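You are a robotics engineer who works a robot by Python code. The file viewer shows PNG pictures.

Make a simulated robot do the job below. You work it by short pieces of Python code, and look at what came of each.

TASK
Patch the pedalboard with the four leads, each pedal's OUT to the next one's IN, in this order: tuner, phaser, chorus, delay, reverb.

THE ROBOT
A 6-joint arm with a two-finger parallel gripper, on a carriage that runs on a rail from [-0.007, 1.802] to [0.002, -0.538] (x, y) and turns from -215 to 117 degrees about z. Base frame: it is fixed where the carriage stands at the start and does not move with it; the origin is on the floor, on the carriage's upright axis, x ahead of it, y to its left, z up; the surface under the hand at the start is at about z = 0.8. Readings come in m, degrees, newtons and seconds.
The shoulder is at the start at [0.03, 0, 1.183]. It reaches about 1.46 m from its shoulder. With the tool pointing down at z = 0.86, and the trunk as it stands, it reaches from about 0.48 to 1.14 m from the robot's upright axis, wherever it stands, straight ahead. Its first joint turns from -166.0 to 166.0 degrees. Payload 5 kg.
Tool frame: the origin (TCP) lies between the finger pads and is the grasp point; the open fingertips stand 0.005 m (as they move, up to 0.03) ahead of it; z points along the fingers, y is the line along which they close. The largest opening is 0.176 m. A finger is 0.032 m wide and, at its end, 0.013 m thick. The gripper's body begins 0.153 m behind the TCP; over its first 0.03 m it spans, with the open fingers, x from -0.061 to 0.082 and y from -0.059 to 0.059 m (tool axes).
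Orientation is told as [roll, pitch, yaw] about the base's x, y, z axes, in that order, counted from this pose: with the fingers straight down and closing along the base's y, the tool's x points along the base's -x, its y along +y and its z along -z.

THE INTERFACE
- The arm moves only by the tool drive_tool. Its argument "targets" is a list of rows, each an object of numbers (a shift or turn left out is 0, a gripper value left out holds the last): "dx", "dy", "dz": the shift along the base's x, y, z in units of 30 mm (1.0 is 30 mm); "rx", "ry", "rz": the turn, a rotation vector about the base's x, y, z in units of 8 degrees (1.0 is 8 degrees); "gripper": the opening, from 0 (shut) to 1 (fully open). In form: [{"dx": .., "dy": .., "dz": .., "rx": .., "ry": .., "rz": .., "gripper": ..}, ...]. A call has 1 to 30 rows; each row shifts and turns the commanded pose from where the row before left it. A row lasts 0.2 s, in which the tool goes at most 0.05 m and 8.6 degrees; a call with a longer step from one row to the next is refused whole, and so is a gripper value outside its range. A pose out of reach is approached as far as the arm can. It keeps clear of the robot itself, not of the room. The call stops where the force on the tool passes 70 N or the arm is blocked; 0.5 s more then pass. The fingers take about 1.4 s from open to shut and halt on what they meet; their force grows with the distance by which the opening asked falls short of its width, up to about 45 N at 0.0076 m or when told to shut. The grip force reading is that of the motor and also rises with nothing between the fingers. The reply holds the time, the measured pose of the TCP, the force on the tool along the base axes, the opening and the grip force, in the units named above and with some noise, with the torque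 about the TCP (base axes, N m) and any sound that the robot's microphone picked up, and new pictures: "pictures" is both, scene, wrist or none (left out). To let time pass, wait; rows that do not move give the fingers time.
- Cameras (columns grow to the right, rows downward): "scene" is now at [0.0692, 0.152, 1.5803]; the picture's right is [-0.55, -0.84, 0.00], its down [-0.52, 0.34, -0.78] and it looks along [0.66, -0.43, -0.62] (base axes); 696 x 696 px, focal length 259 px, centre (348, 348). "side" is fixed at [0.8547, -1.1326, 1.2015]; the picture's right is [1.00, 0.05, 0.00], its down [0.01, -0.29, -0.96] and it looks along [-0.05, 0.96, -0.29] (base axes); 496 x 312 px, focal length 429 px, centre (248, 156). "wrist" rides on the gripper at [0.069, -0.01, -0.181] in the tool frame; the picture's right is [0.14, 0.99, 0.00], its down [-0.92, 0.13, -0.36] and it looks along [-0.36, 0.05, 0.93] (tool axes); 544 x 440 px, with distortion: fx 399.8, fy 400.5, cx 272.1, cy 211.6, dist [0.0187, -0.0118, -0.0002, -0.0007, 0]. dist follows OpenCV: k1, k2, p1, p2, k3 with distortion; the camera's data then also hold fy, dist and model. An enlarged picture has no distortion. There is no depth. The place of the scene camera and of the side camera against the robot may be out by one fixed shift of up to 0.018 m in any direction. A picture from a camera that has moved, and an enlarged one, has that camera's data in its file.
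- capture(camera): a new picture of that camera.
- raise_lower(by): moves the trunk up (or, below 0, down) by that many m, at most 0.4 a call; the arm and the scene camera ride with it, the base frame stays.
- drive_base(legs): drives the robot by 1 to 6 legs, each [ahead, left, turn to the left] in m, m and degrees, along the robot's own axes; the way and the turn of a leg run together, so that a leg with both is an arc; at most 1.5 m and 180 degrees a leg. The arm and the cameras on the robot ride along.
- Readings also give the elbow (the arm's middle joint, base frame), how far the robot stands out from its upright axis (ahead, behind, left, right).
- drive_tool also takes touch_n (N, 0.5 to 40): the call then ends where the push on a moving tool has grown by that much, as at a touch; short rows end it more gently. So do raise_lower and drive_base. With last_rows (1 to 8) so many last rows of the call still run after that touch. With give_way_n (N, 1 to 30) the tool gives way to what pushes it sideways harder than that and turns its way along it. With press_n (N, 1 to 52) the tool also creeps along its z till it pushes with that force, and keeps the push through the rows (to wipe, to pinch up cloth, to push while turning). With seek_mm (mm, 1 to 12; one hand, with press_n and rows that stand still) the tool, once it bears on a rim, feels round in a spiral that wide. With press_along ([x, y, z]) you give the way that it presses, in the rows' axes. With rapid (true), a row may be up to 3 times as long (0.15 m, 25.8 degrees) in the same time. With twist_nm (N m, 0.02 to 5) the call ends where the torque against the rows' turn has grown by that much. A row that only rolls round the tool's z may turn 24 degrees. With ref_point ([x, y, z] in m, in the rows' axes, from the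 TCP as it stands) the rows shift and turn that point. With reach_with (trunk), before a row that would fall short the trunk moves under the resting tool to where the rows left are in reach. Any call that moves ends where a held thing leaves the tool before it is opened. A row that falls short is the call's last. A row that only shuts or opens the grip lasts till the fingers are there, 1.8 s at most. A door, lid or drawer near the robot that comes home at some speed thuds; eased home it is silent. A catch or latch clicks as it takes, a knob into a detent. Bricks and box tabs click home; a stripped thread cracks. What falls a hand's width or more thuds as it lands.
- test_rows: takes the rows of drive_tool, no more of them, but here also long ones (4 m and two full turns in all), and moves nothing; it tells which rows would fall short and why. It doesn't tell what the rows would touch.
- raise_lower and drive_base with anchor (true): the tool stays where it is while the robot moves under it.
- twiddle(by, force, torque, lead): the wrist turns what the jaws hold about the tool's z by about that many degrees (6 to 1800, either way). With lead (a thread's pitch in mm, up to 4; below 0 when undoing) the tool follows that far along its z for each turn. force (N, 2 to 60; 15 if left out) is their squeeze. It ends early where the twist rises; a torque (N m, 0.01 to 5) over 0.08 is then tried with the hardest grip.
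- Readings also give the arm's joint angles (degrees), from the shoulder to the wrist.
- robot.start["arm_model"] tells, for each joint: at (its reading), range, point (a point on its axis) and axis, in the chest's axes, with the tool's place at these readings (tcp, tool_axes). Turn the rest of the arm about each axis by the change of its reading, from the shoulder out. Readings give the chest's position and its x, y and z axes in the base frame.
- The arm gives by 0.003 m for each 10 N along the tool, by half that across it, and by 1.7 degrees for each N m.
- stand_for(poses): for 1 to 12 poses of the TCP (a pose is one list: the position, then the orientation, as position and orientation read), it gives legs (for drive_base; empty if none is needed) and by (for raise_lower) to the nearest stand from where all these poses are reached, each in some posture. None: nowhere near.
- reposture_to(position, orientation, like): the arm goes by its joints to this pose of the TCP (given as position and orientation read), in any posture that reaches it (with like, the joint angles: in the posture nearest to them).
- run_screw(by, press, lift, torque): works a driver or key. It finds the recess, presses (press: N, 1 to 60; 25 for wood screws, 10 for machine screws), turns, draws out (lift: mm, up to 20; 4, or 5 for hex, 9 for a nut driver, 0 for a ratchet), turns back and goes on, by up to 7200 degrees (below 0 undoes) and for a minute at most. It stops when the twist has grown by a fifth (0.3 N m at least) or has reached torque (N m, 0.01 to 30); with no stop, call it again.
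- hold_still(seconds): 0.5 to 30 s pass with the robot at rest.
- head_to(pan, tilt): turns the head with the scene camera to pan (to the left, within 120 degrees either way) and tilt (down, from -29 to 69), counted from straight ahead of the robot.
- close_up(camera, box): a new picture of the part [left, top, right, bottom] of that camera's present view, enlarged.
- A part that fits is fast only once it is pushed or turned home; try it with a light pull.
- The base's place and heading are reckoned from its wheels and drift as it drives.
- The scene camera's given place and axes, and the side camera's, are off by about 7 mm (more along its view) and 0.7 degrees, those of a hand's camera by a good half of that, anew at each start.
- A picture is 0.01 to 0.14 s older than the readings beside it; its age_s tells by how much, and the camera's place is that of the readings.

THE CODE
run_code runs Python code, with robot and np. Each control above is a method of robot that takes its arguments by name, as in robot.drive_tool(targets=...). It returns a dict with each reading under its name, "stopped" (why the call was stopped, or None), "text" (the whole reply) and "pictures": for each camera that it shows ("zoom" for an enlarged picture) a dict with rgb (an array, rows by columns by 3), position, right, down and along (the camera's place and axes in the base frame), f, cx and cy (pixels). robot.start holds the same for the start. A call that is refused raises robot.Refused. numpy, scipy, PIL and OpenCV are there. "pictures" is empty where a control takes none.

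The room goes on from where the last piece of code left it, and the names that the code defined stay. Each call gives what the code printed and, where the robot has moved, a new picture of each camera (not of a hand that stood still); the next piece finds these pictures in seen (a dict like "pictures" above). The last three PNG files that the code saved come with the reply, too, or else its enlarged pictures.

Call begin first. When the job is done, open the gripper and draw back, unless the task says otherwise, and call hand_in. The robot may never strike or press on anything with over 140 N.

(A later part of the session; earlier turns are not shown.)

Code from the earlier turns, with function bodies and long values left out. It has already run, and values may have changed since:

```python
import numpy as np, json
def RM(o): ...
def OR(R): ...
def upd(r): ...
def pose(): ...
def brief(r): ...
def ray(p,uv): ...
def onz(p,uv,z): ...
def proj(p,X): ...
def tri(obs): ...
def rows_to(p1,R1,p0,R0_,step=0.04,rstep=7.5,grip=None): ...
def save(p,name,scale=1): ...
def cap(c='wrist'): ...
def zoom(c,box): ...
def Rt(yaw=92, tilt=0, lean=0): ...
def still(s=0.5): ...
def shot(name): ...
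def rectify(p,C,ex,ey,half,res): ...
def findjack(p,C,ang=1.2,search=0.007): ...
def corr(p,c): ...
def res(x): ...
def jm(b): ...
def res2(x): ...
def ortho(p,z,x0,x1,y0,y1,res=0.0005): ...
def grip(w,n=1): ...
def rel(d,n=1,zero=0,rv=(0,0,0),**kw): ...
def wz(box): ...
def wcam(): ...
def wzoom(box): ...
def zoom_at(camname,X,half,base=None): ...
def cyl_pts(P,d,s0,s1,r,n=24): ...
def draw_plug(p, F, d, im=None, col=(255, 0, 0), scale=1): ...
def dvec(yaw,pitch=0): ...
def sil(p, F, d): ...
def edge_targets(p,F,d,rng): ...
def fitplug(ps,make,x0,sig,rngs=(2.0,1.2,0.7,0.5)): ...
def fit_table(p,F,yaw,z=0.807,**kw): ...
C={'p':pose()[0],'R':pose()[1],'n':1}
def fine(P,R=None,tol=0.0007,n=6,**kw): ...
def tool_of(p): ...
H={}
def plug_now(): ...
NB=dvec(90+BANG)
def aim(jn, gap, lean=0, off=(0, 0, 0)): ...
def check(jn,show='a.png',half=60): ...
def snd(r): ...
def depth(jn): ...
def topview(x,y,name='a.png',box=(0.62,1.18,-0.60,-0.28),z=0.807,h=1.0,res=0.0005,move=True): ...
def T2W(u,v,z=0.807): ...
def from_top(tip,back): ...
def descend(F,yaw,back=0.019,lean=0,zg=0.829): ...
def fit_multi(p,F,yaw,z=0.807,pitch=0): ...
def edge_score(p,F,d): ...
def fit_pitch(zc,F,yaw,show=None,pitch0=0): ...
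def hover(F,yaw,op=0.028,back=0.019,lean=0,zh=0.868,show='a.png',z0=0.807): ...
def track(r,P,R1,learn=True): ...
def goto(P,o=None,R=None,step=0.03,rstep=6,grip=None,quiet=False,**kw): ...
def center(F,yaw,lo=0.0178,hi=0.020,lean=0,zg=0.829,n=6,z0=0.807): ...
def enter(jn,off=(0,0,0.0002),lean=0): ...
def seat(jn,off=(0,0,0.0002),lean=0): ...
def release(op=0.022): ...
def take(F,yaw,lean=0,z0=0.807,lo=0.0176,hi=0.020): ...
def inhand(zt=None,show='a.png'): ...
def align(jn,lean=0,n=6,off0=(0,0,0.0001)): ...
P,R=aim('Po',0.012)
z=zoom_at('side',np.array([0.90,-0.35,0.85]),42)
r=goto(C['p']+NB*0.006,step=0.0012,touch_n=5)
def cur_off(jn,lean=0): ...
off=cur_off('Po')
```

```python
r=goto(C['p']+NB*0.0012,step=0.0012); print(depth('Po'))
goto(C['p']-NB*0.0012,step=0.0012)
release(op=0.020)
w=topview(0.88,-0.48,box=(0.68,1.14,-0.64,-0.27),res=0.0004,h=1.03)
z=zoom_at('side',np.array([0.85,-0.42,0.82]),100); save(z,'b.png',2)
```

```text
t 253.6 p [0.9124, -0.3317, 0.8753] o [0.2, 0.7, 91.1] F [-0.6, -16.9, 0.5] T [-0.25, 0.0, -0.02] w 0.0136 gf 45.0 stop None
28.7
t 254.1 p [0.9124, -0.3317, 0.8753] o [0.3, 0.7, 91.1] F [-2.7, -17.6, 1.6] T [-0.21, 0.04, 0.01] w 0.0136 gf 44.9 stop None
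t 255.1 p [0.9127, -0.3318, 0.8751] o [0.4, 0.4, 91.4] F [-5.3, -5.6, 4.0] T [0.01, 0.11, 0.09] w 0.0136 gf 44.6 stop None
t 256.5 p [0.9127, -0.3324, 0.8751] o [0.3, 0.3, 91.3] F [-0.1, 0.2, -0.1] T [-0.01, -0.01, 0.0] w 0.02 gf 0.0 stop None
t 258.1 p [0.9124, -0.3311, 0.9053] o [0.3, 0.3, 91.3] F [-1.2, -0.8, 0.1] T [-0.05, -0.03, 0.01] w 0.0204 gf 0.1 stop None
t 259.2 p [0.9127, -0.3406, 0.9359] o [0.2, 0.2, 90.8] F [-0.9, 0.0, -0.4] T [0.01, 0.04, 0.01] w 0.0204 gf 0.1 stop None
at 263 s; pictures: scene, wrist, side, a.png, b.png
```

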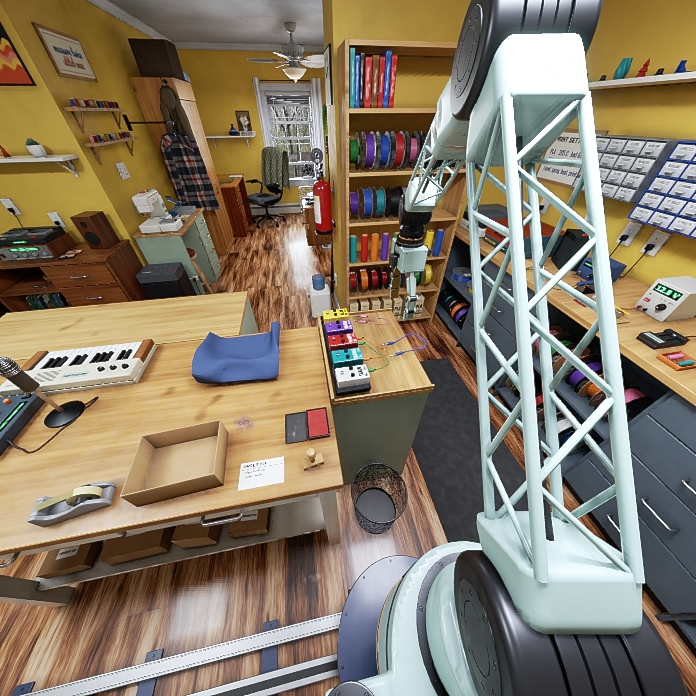

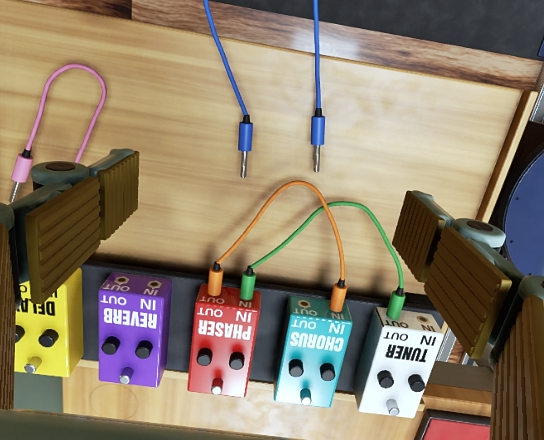

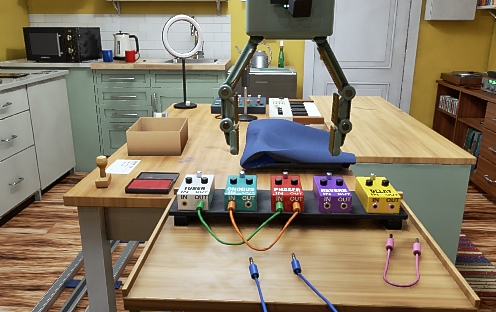

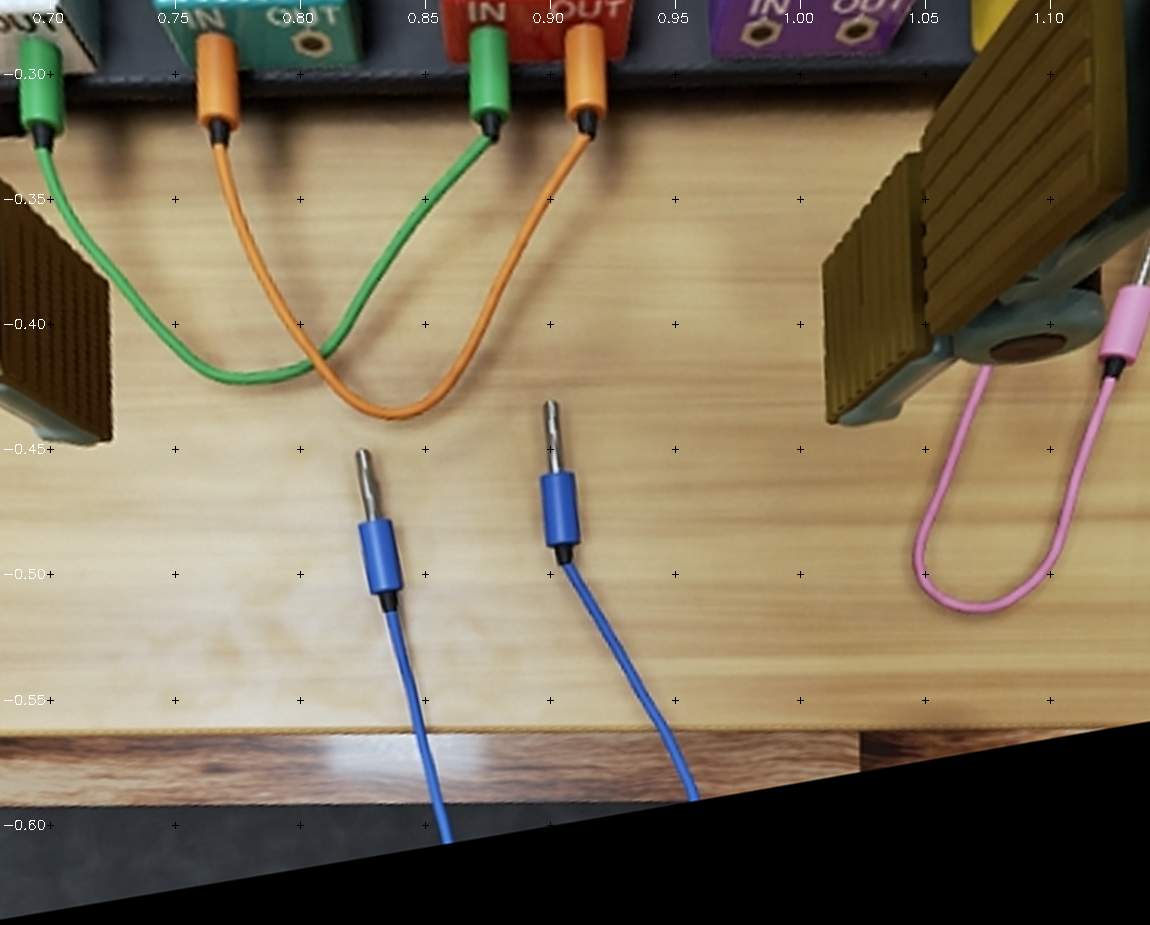

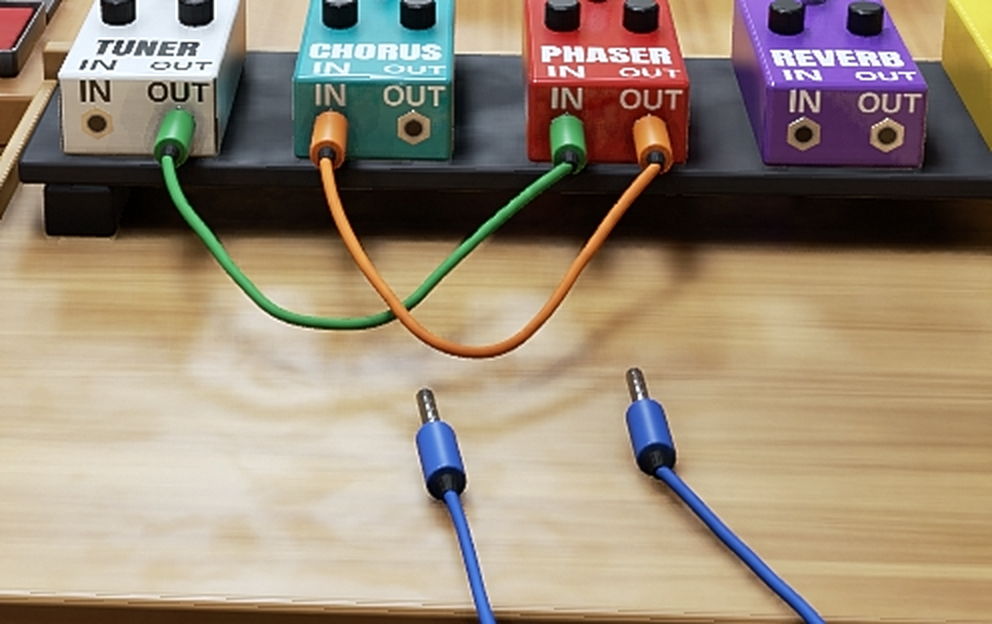

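```python
F,yaw=from_top((362,450),(385,592)); print(F,yaw)
F,yaw=hover(F,yaw,show='b.png',z0=0.8072)
take(F,yaw,z0=0.8072)
```

```text
[ 0.8295167  -0.47912049  0.807     ] 99.20040046907033
t 264.8 p [0.8341, -0.4977, 0.9203] o [0.2, -0.1, 98.9] F [-0.1, 1.1, -0.4] T [0.02, 0.0, 0.0] w 0.0281 gf 0.3 stop None
fit [  0.8297  -0.4782 100.2139] err 0.042 score 6.16
t 269.4 p [0.8345, -0.4966, 0.8294] o [-0.1, 0.1, 100.2] F [-0.6, -0.1, -0.1] T [0.01, 0.0, 0.0] w 0.0281 gf 0.1 stop stopped in row 7: the force on the tool changed by as much as was asked; the commanded pose now lies on the row's line, as far along as the tool got
fit [  0.8304  -0.4785 100.0754] err mm 0.05
F in tool mm [-18.9   1.2  22.6] cam z 0.8296
fit [  0.8304  -0.4785 100.0528] err mm 0.056
  F in tool [-18.8   1.2  22.4] z 0.8296
t 270.5 p [0.8345, -0.4966, 0.8293] o [-0.1, 0.1, 100.2] F [-0.9, 0.0, 0.6] T [0.01, 0.0, -0.01] w 0.0135 gf 44.7 stop None
zt 0.022387803504662185 0.02210000000000001
in hand F mm [-18.57   1.25  22.27] yaw -0.05 err 0.069
at 271 s; pictures: scene, wrist, side, b.png, a.png
```

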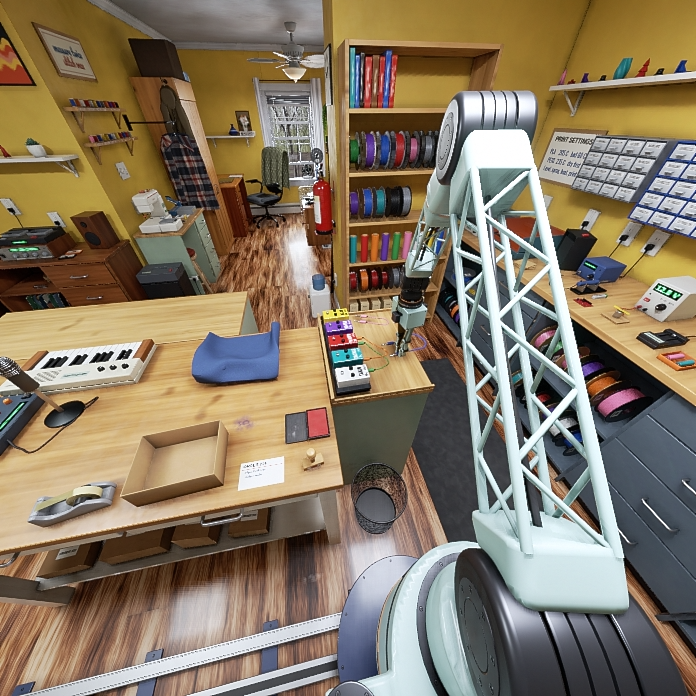

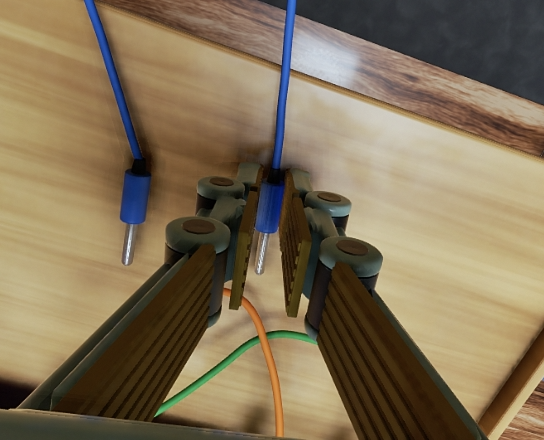

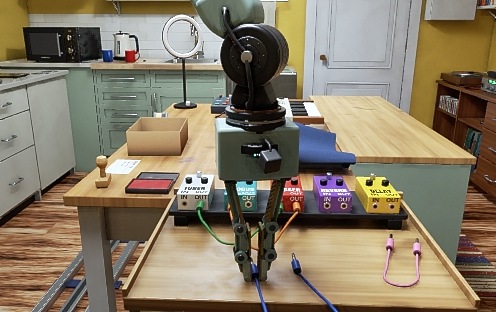

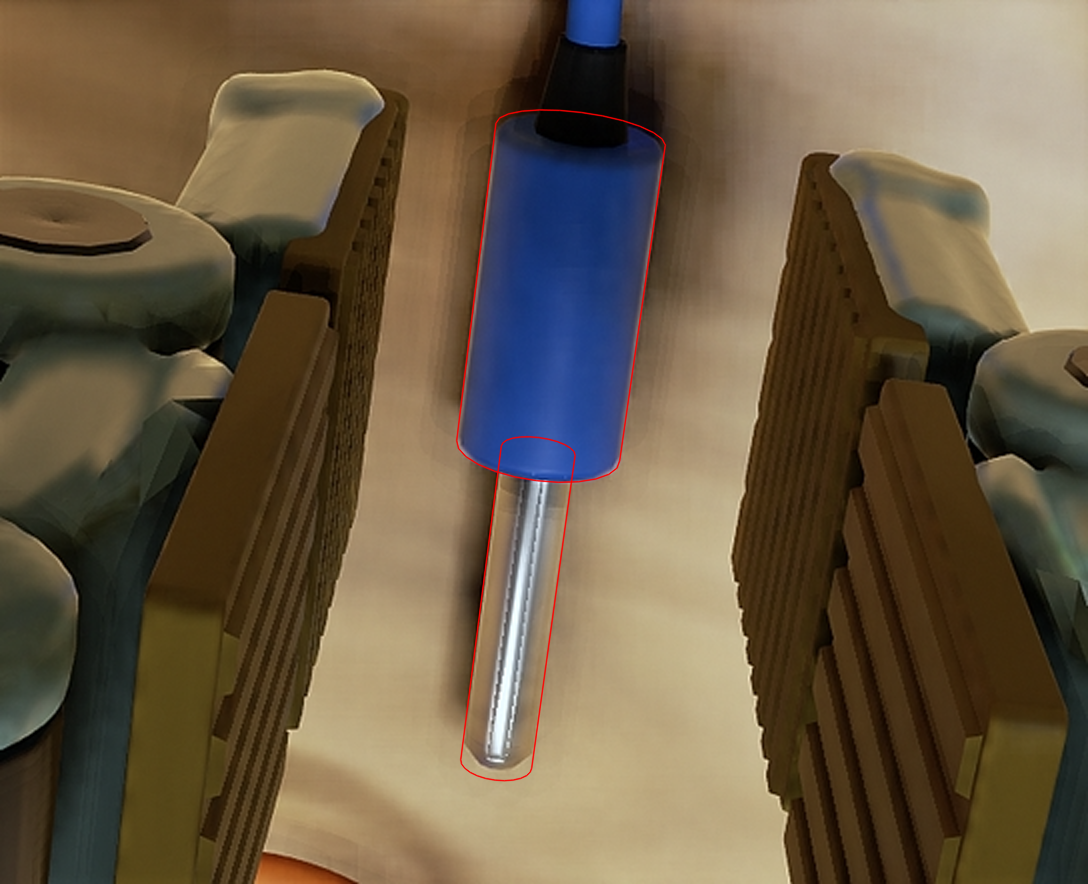

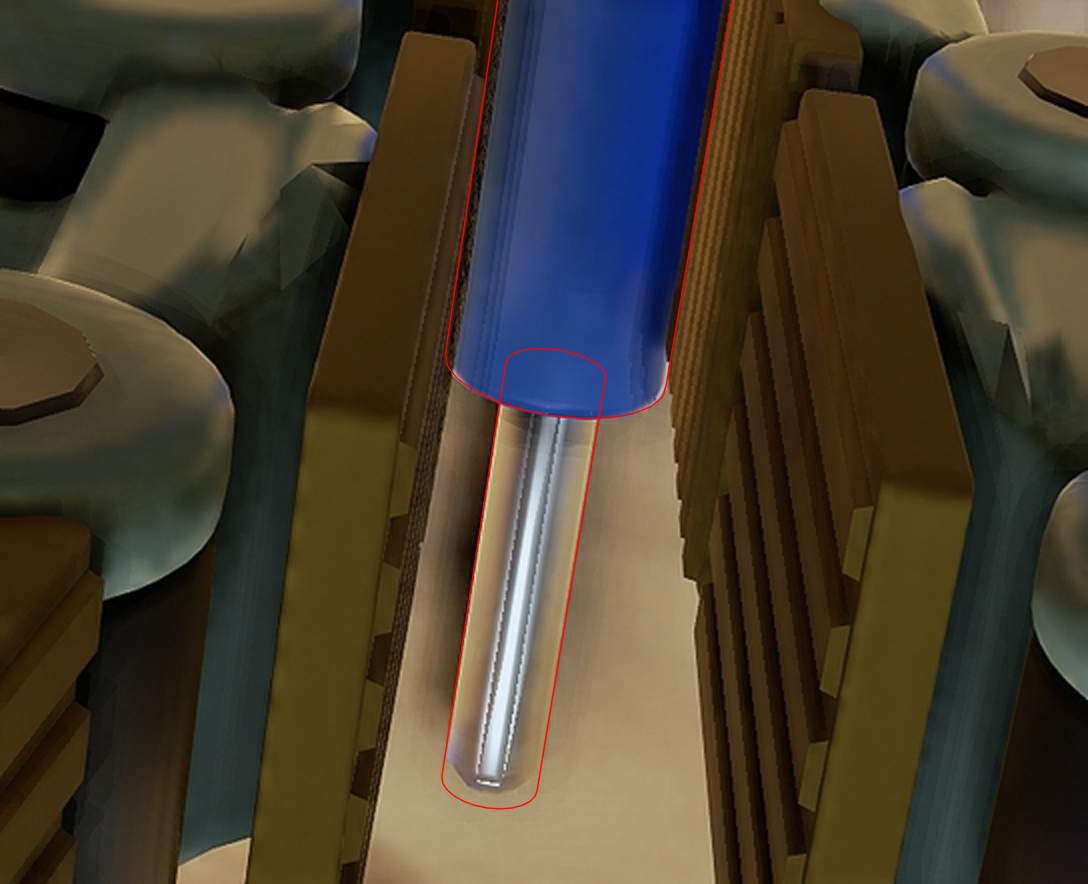

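```python
goto(C['p']+[0,-0.004,0.025],step=0.006)
goto([0.826,-0.485,0.882],R=Rt(98),step=0.007,rstep=2)
goto([0.818,-0.43,0.886],R=Rt(94),step=0.007,rstep=2)
z=zoom_at('side',np.array([0.90,-0.45,0.82]),110); save(z,'b.png',2)
P,R=aim('Co',0.012,off=(0,0,0.0006)); goto([P[0],P[1],0.884],R=R,step=0.006,rstep=2)
goto(P,R=R,step=0.004,touch_n=5)
inhand(show=None)
off=align('Co',off0=(0,0,0.0005)); print(off); check('Co')
z=zoom_at('side',np.array([0.90,-0.45,0.82]),110); save(z,'c.png',2)
```

```text
t 271.9 p [0.8319, -0.5014, 0.8543] o [0.1, 0.0, 100.2] F [1.0, -0.1, 0.6] T [0.0, 0.01, 0.02] w 0.0135 gf 44.7 stop None
t 273.7 p [0.8257, -0.486, 0.8805] o [0.2, 0.1, 97.9] F [-1.0, 0.3, -0.2] T [-0.02, -0.03, -0.03] w 0.0135 gf 44.6 stop None
t 276.2 p [0.8188, -0.431, 0.885] o [-0.1, 0.2, 94.2] F [-0.1, 0.1, -0.6] T [-0.03, 0.01, 0.0] w 0.0135 gf 44.5 stop None
t 278.5 p [0.818, -0.3746, 0.8834] o [0.0, 0.1, 91.5] F [-0.4, -0.7, -0.1] T [-0.03, 0.0, -0.02] w 0.0135 gf 44.9 stop None
t 279.6 p [0.8179, -0.3761, 0.873] o [0.0, -0.1, 91.6] F [-0.2, -0.3, -0.4] T [0.01, -0.04, -0.05] w 0.0135 gf 44.8 stop None
in hand F mm [-18.62   1.54  22.27] yaw -0.65 err 0.148
jack seen - model mm [0.2 0.  0.8] corr 0.89 | tip - model jack (side,along,up) [ 1.1 -4.6  0.6] | tip side vs seen 0.9
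   side 0.9 up 0.4
jack seen - model mm [0.2 0.  0.8] corr 0.89 | tip - model jack (side,along,up) [ 1.1 -4.8  0.6] | tip side vs seen 0.9
   side 0.9 up 0.4
jack seen - model mm [-1. -0.  1.] corr 0.89 | tip - model jack (side,along,up) [-1.  -4.4  0.1] | tip side vs seen -0.0
   side -0.0 up -0.4
[-5.29033901e-04 -1.10417245e-05  2.52000388e-04]
jack seen - model mm [-1. -0.  1.] corr 0.89 | tip - model jack (side,along,up) [-1.  -4.4  0.1] | tip side vs seen -0.0
at 281 s; pictures: scene, wrist, side, b.png, a.png, c.png
```

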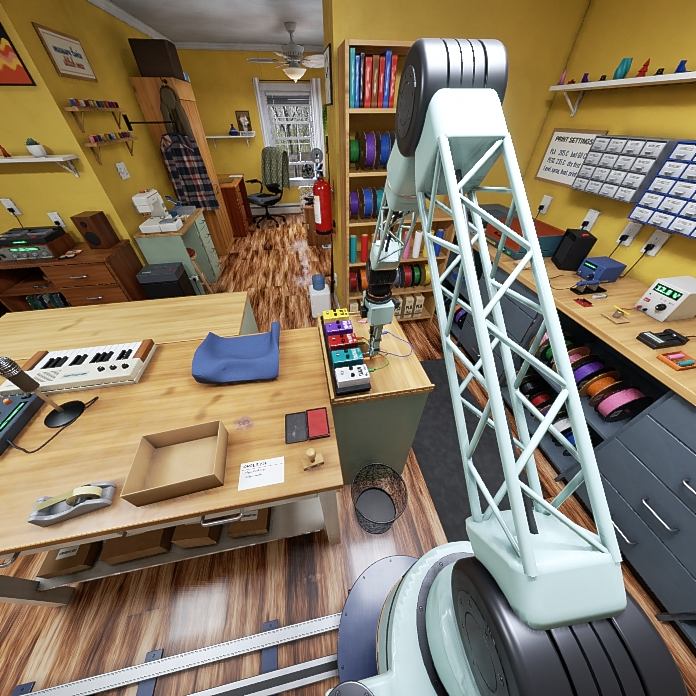

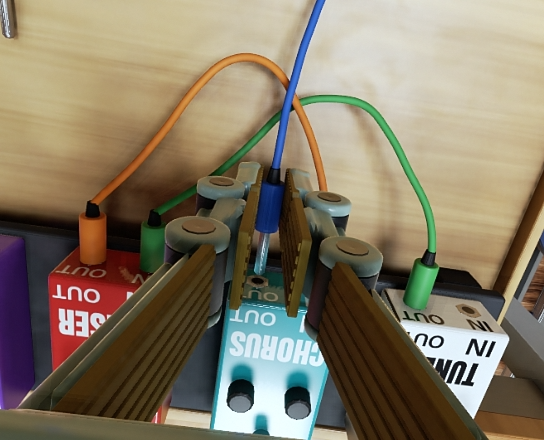

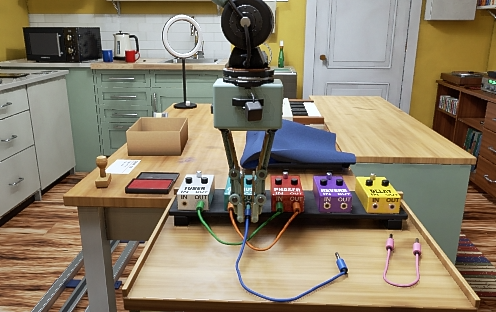

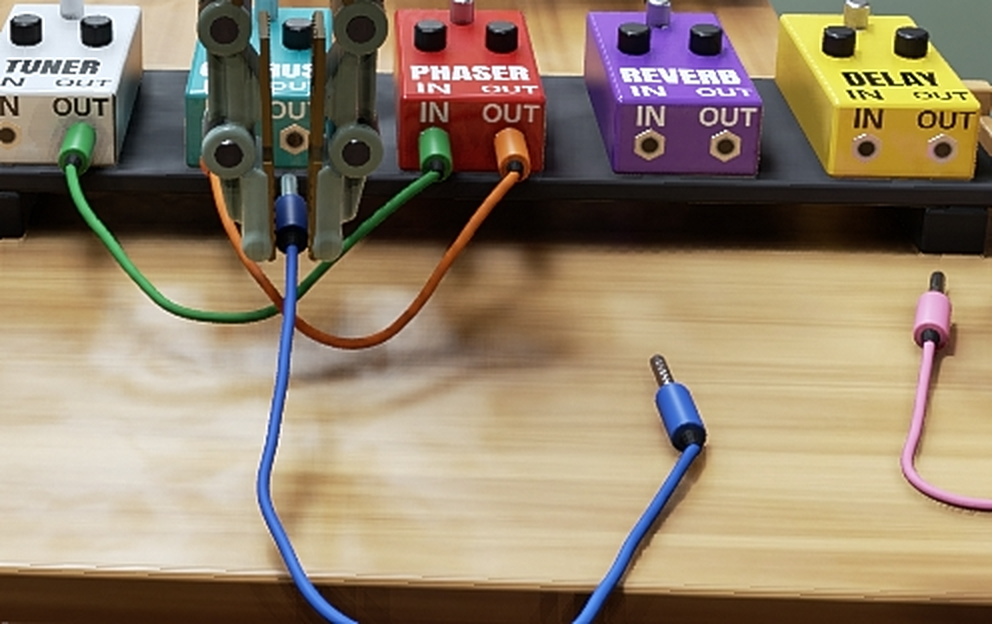

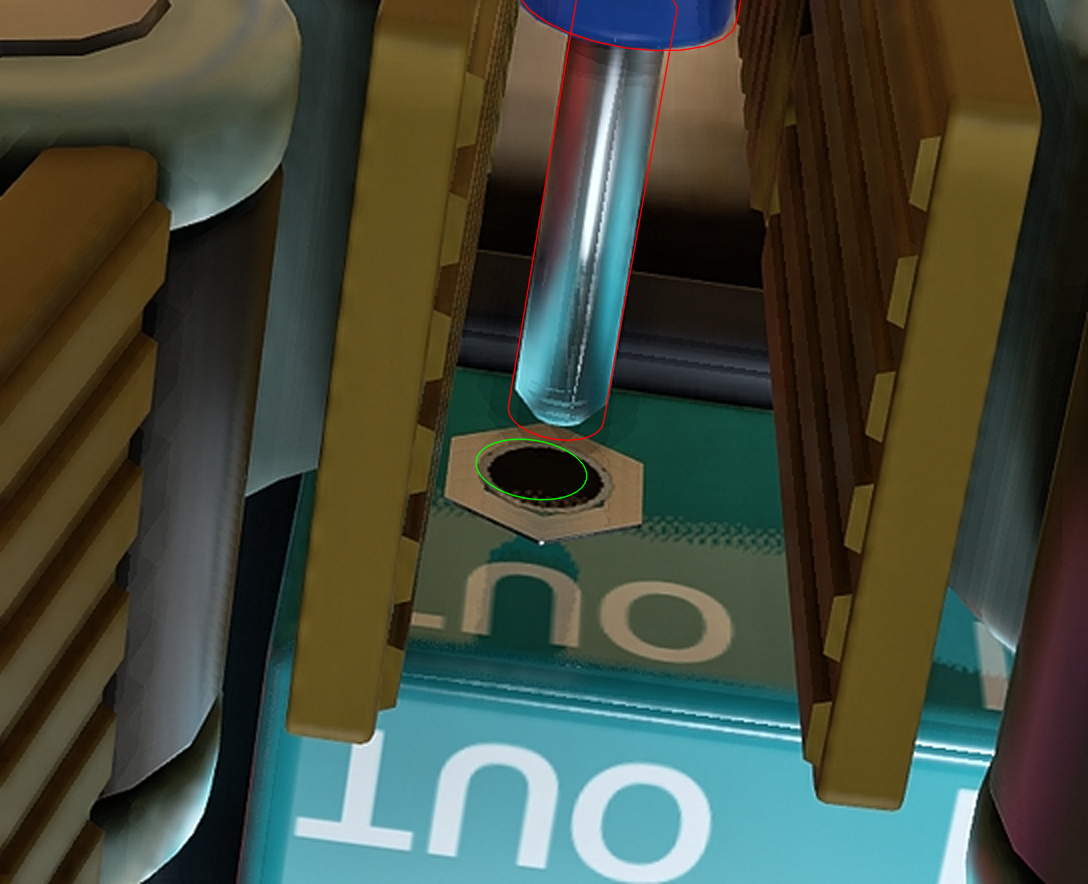

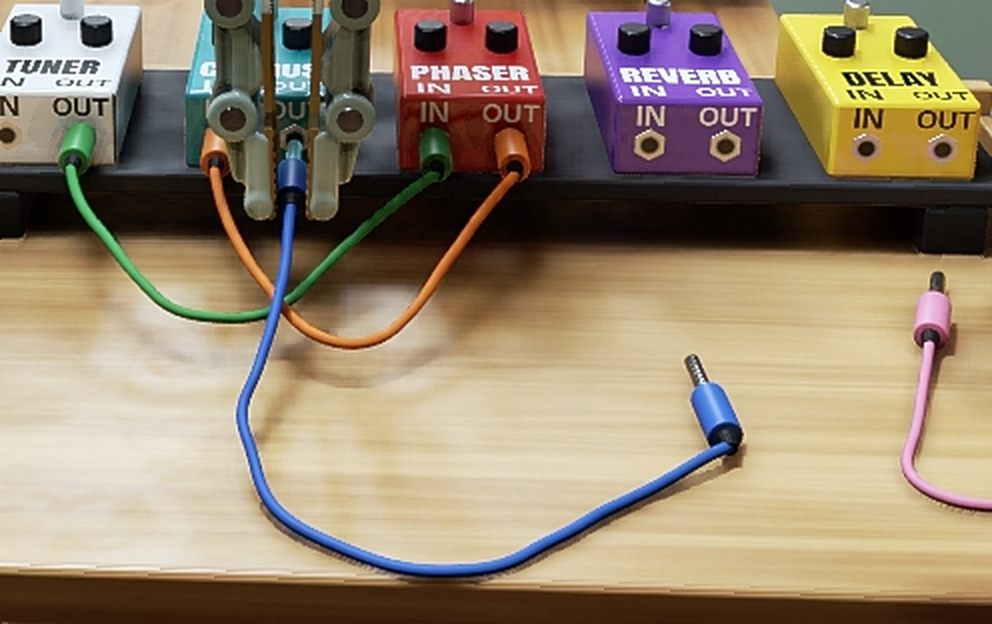

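```python
H['d']=np.array([-1.,0,0]); H['F'][1]=0.00125
off=np.array([-0.0003,0,0.0006])
if enter('Co',off):
    print('snap',seat('Co',off))
check('Co')
```

```text
t 283.5 p [0.816, -0.356, 0.8743] o [-0.2, 0.1, 91.3] F [2.5, -1.3, -3.0] T [-0.11, -0.1, -0.1] w 0.0135 gf 44.7 stop None
depth 7.9 []
t 285.3 p [0.8162, -0.3471, 0.8737] o [-0.1, 0.1, 91.4] F [1.0, -3.5, -1.1] T [-0.14, 0.01, -0.04] w 0.0135 gf 44.6 stop None
depth 16.8 []
t 286.9 p [0.8158, -0.3399, 0.8739] o [-0.2, 0.4, 91.2] F [1.5, -8.3, 0.9] T [-0.19, -0.05, -0.06] w 0.0135 gf 44.5 stop None
depth 23.9 []
t 288.0 p [0.8165, -0.3352, 0.8741] o [-0.1, 0.5, 91.2] F [2.7, -9.6, -2.7] T [-0.32, 0.02, -0.06] w 0.0135 gf 44.4 stop None
depth 28.6 ['heard: snap']
t 288.7 p [0.8158, -0.3331, 0.8743] o [-0.2, 0.2, 91.2] F [2.2, -10.3, -1.2] T [-0.22, -0.02, -0.08] w 0.0135 gf 44.7 stop None
depth 30.8 []
t 289.4 p [0.8158, -0.333, 0.8743] o [-0.2, 0.4, 91.2] F [0.9, -15.6, -0.3] T [-0.27, -0.02, -0.06] w 0.0135 gf 44.6 stop None
depth 30.8 []
snap True
jack seen - model mm [-0.8 -0.  -3.2] corr 0.43 | tip - model jack (side,along,up) [-0.5 30.   0.7] | tip side vs seen 0.3
at 289 s; pictures: scene, wrist, side, a.png
```

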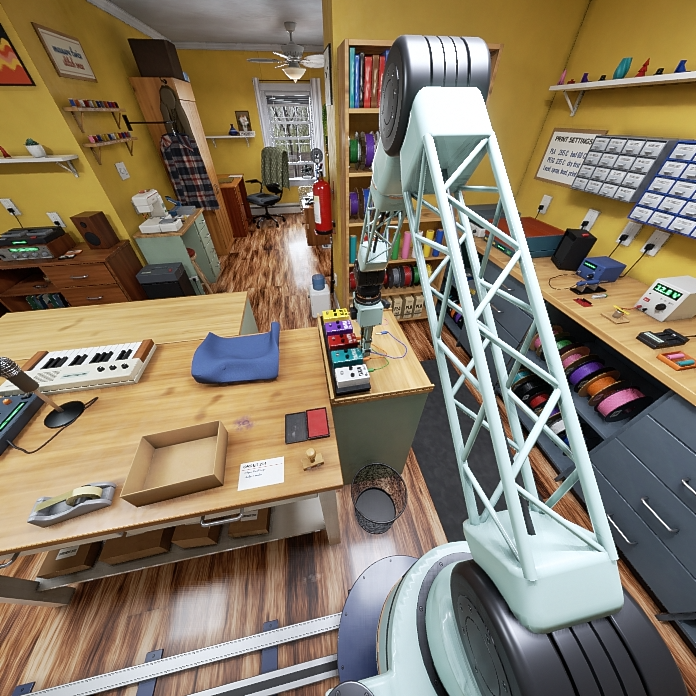

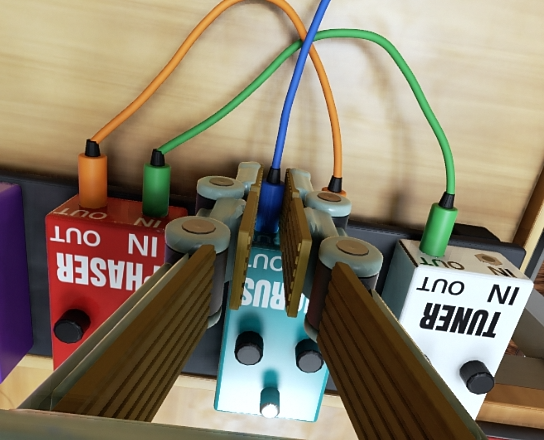

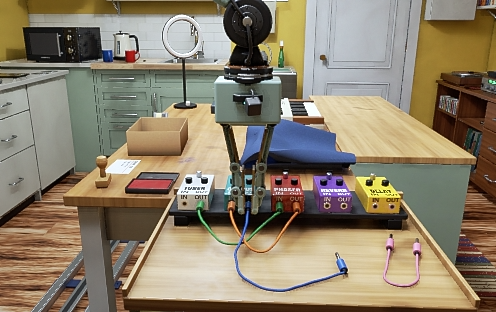

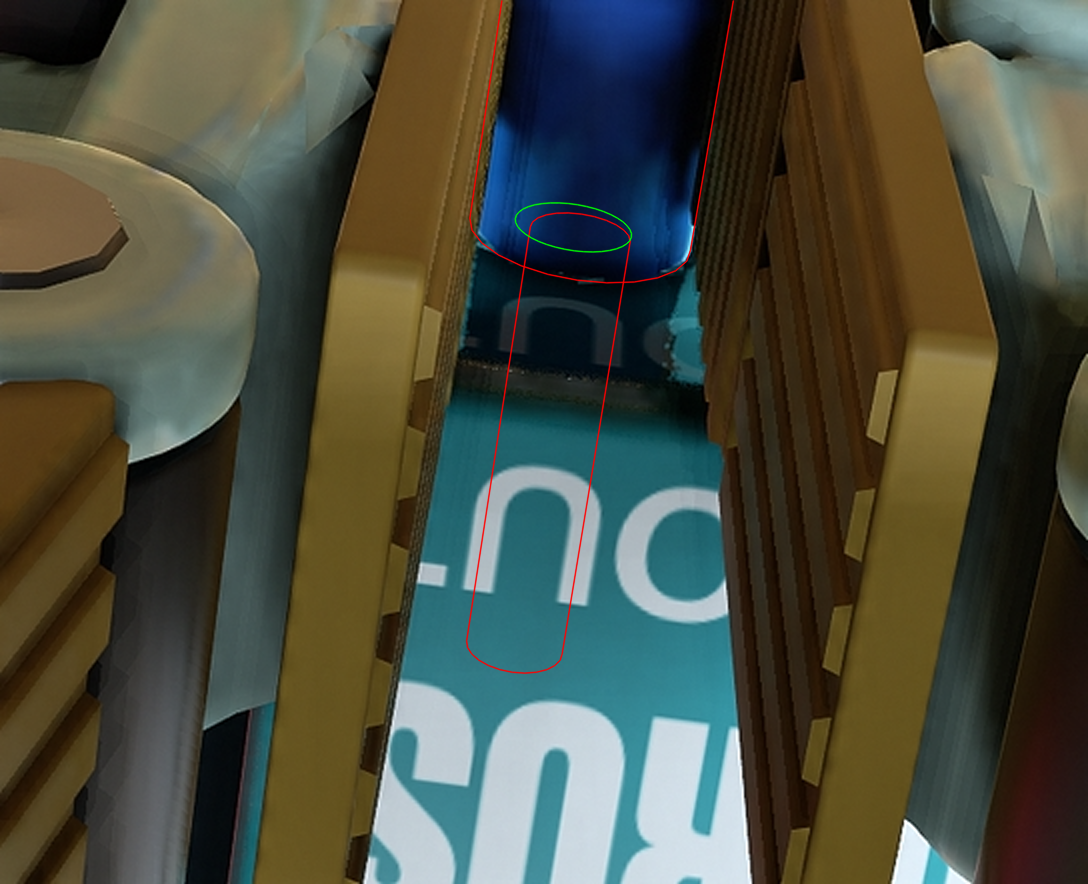

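```python
release(op=0.020)
w=topview(1.0,-0.46,box=(0.78,1.20,-0.60,-0.27),res=0.0004,h=1.0)
```

```text
t 290.4 p [0.8158, -0.333, 0.8743] o [-0.2, 0.4, 91.2] F [2.6, -9.0, 0.0] T [-0.15, -0.1, -0.12] w 0.0135 gf 44.6 stop None
t 291.8 p [0.8159, -0.3326, 0.8742] o [-0.2, 0.2, 91.2] F [0.3, -0.5, 0.4] T [-0.02, -0.01, 0.0] w 0.0201 gf 0.0 stop None
t 293.5 p [0.8159, -0.3331, 0.905] o [0.2, 0.2, 91.1] F [-0.9, 0.8, 0.6] T [0.01, 0.02, 0.01] w 0.0201 gf 0.0 stop None
t 294.6 p [0.8162, -0.3455, 0.9365] o [0.0, 0.1, 91.2] F [0.3, 0.2, -0.1] T [-0.02, 0.01, -0.03] w 0.0198 gf 0.1 stop None
at 298 s; pictures: scene, wrist, side, a.png
```

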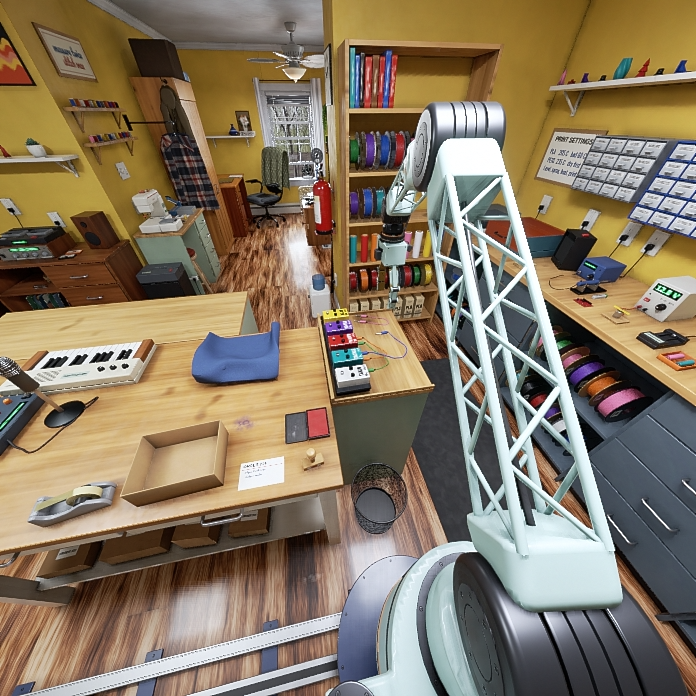

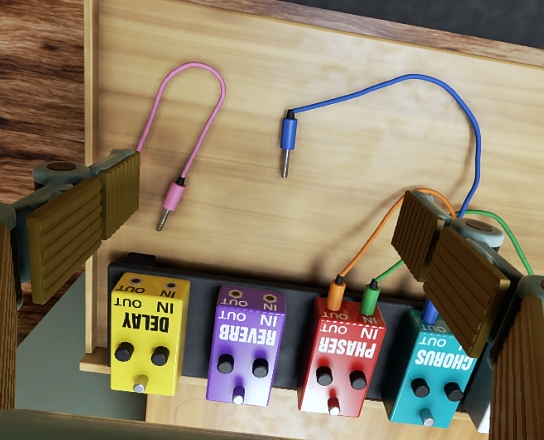

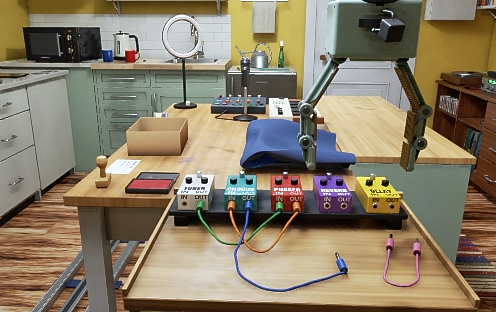

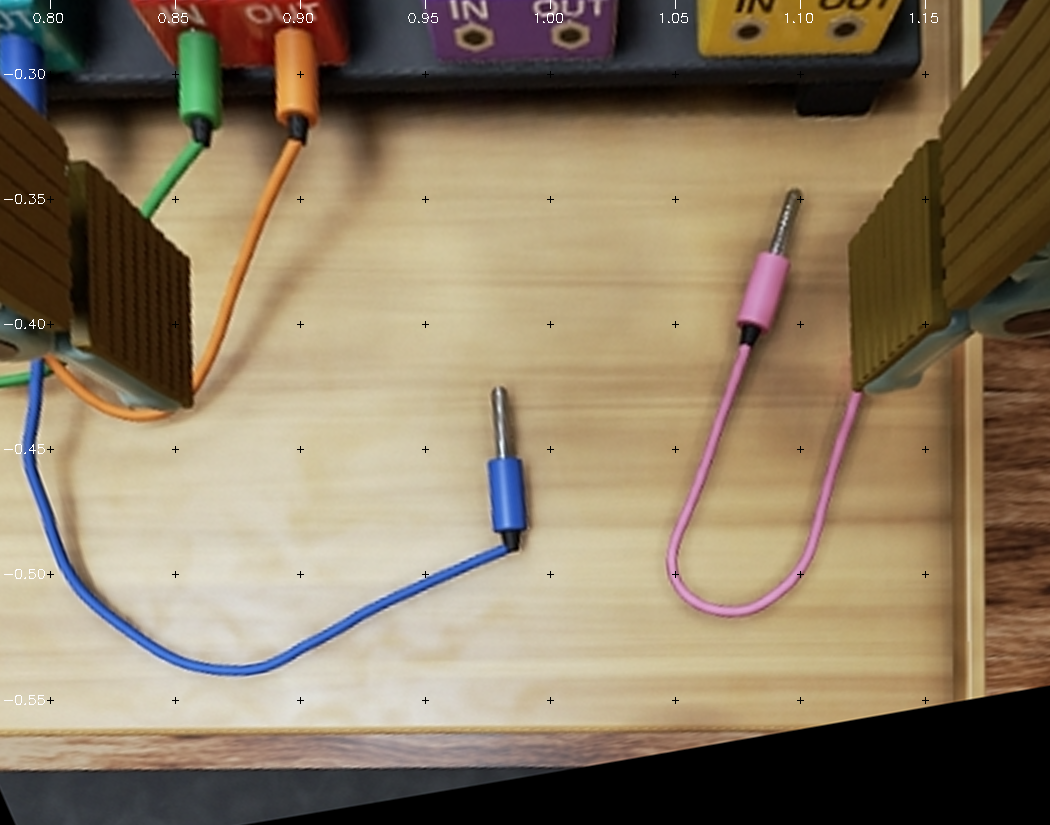

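```python
F,yaw=from_top((499,387),(510,530)); print(F,yaw)
F,yaw=hover(F,yaw,show='b.png',z0=0.8076)
take(F,yaw,z0=0.8076,lo=0.0174,hi=0.0192)
```

```text
[ 0.98186255 -0.45421311  0.807     ] 94.3987053549955
t 299.7 p [0.9822, -0.4715, 0.9221] o [-0.3, 0.0, 94.3] F [0.5, 0.2, 1.1] T [-0.03, -0.03, -0.01] w 0.0284 gf 0.2 stop None
fit [ 0.9813 -0.4539 94.82  ] err 0.073 score 6.79
t 303.8 p [0.9823, -0.4729, 0.8293] o [-0.1, -0.1, 94.9] F [-0.1, 0.0, 2.2] T [-0.02, 0.09, -0.02] w 0.0284 gf 0.2 stop None
fit [ 0.9815 -0.4529 94.7706] err mm 0.063
F in tool mm [-20.9  -1.2  22.8] cam z 0.8297
fit [ 0.9815 -0.4532 94.7789] err mm 0.064
  F in tool [-20.6  -1.2  22.2] z 0.8297
fit [ 0.9834 -0.4527 94.5163] err mm 0.025
  F in tool [-19.   -0.5  22.3] z 0.8299
t 305.9 p [0.9845, -0.4713, 0.8299] o [0.0, 0.0, 94.9] F [0.0, 0.5, -0.6] T [-0.05, 0.01, 0.02] w 0.0137 gf 44.4 stop None
zt 0.02054165567902355 0.022299999999999986
in hand F mm [-18.25   1.22  21.24] yaw -0.12 err 0.06
at 306 s; pictures: scene, wrist, side, b.png, a.png
```

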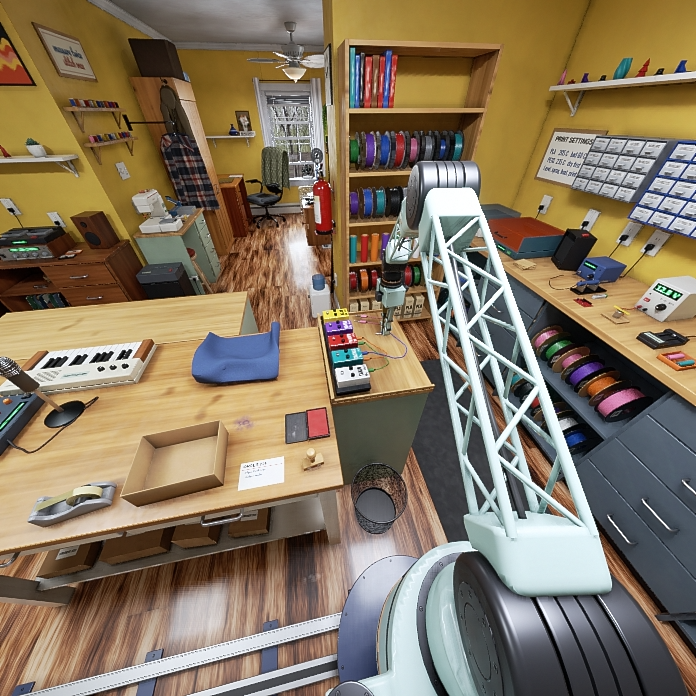

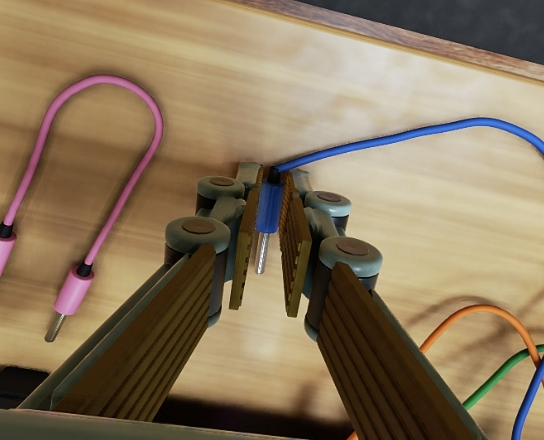

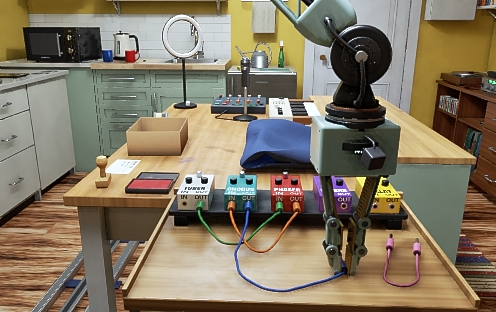

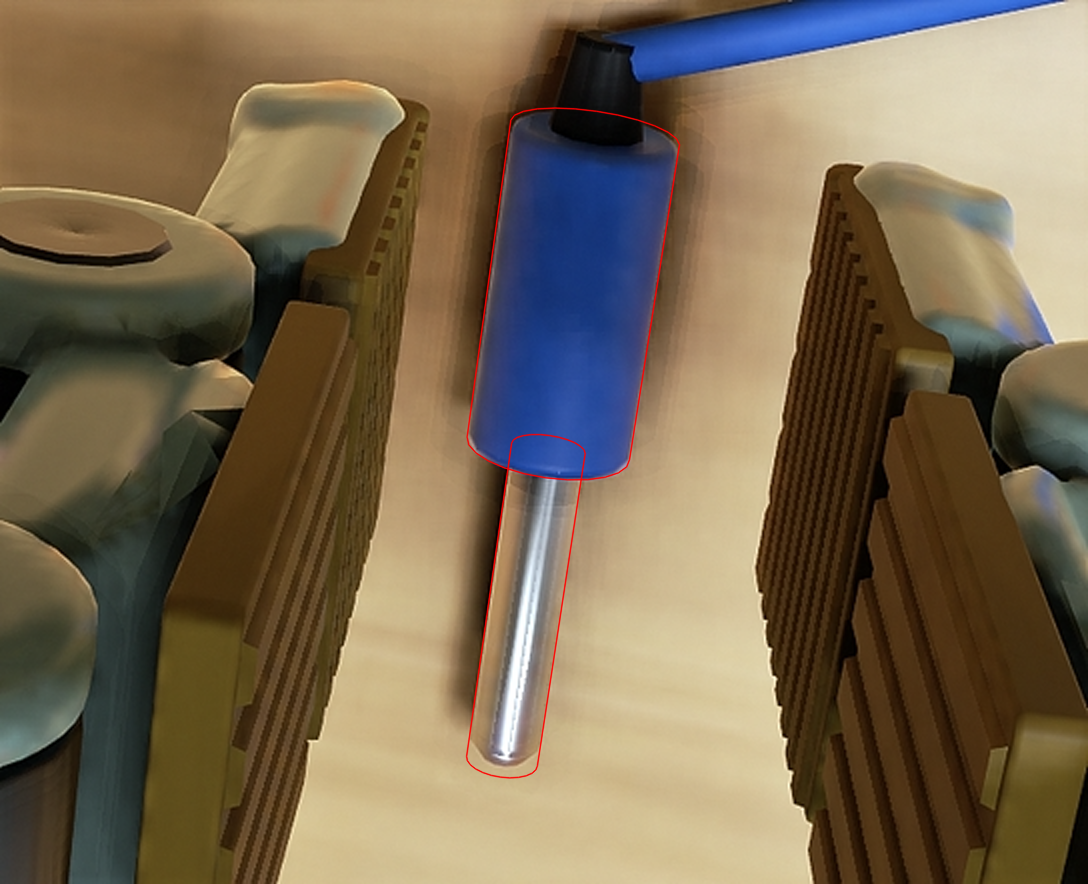

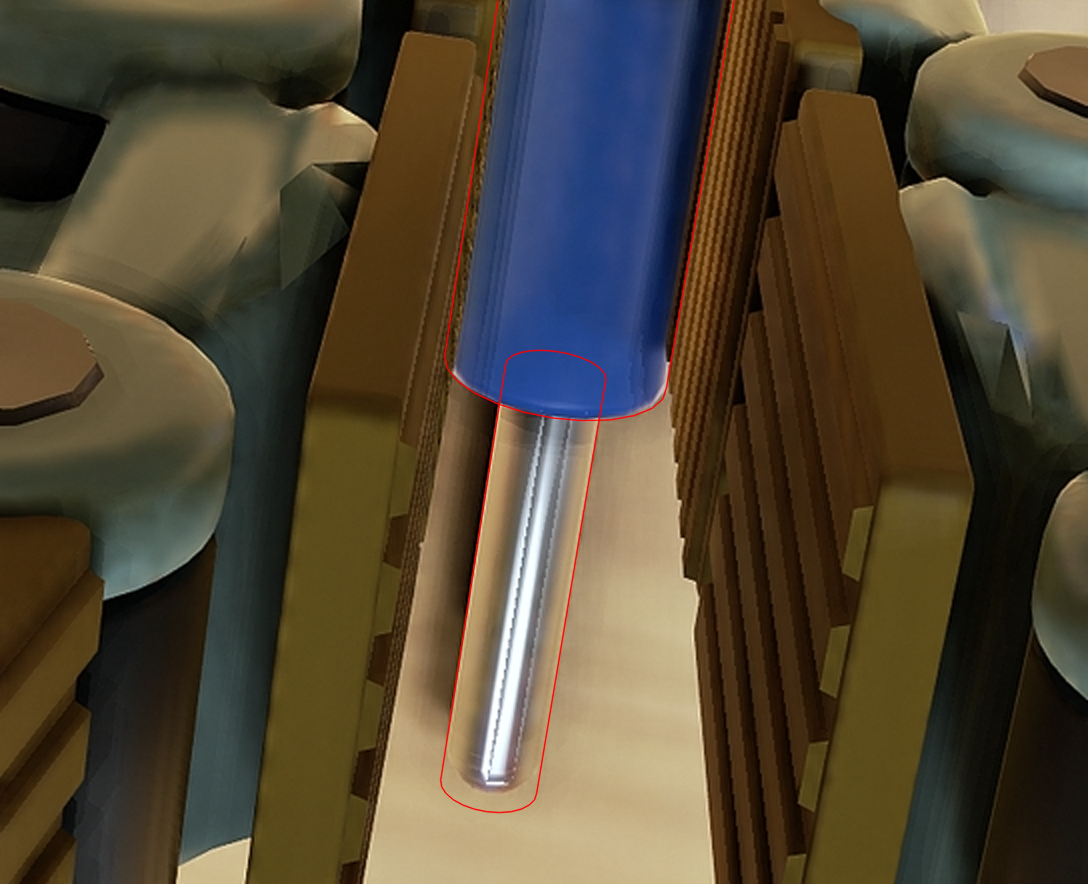

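```python
inhand(zt=0.0221,show=None)
goto(C['p']+[0.005,0.003,0.03],step=0.008)
goto([1.02,-0.43,0.876],R=Rt(92),step=0.008,rstep=2,touch_n=5)
P,R=aim('Di',0.012,off=(0,0,0.0005)); goto(P,R=R,step=0.006,rstep=2,touch_n=5)
off=align('Di',off0=(0,0,0.0005)); print(off); check('Di')
z=zoom_at('side',np.array([0.98,-0.42,0.82]),110); save(z,'c.png',2)
```

```text
in hand F mm [-18.65   1.26  22.1 ] yaw -0.09 err 0.042
t 307.2 p [0.989, -0.4674, 0.8577] o [0.0, 0.0, 94.9] F [0.4, -0.3, 0.0] T [0.02, 0.02, 0.02] w 0.0137 gf 44.3 stop None
t 309.6 p [1.0215, -0.4297, 0.8763] o [0.1, -0.2, 91.9] F [-0.3, -0.4, 0.4] T [-0.04, -0.03, 0.01] w 0.0137 gf 44.6 stop None
t 313.3 p [1.0733, -0.3714, 0.8749] o [0.3, 0.2, 91.4] F [0.1, -0.6, -0.9] T [-0.06, 0.08, 0.01] w 0.0137 gf 44.4 stop None
jack seen - model mm [ 0.   0.  -0.4] corr 0.89 | tip - model jack (side,along,up) [ 0.4 -3.9  0.2] | tip side vs seen 0.4
   side 0.4 up 0.2
[0.     0.     0.0005]
jack seen - model mm [ 0.   0.  -0.4] corr 0.89 | tip - model jack (side,along,up) [ 0.4 -3.9  0.2] | tip side vs seen 0.4
at 314 s; pictures: scene, wrist, side, a.png, c.png
```

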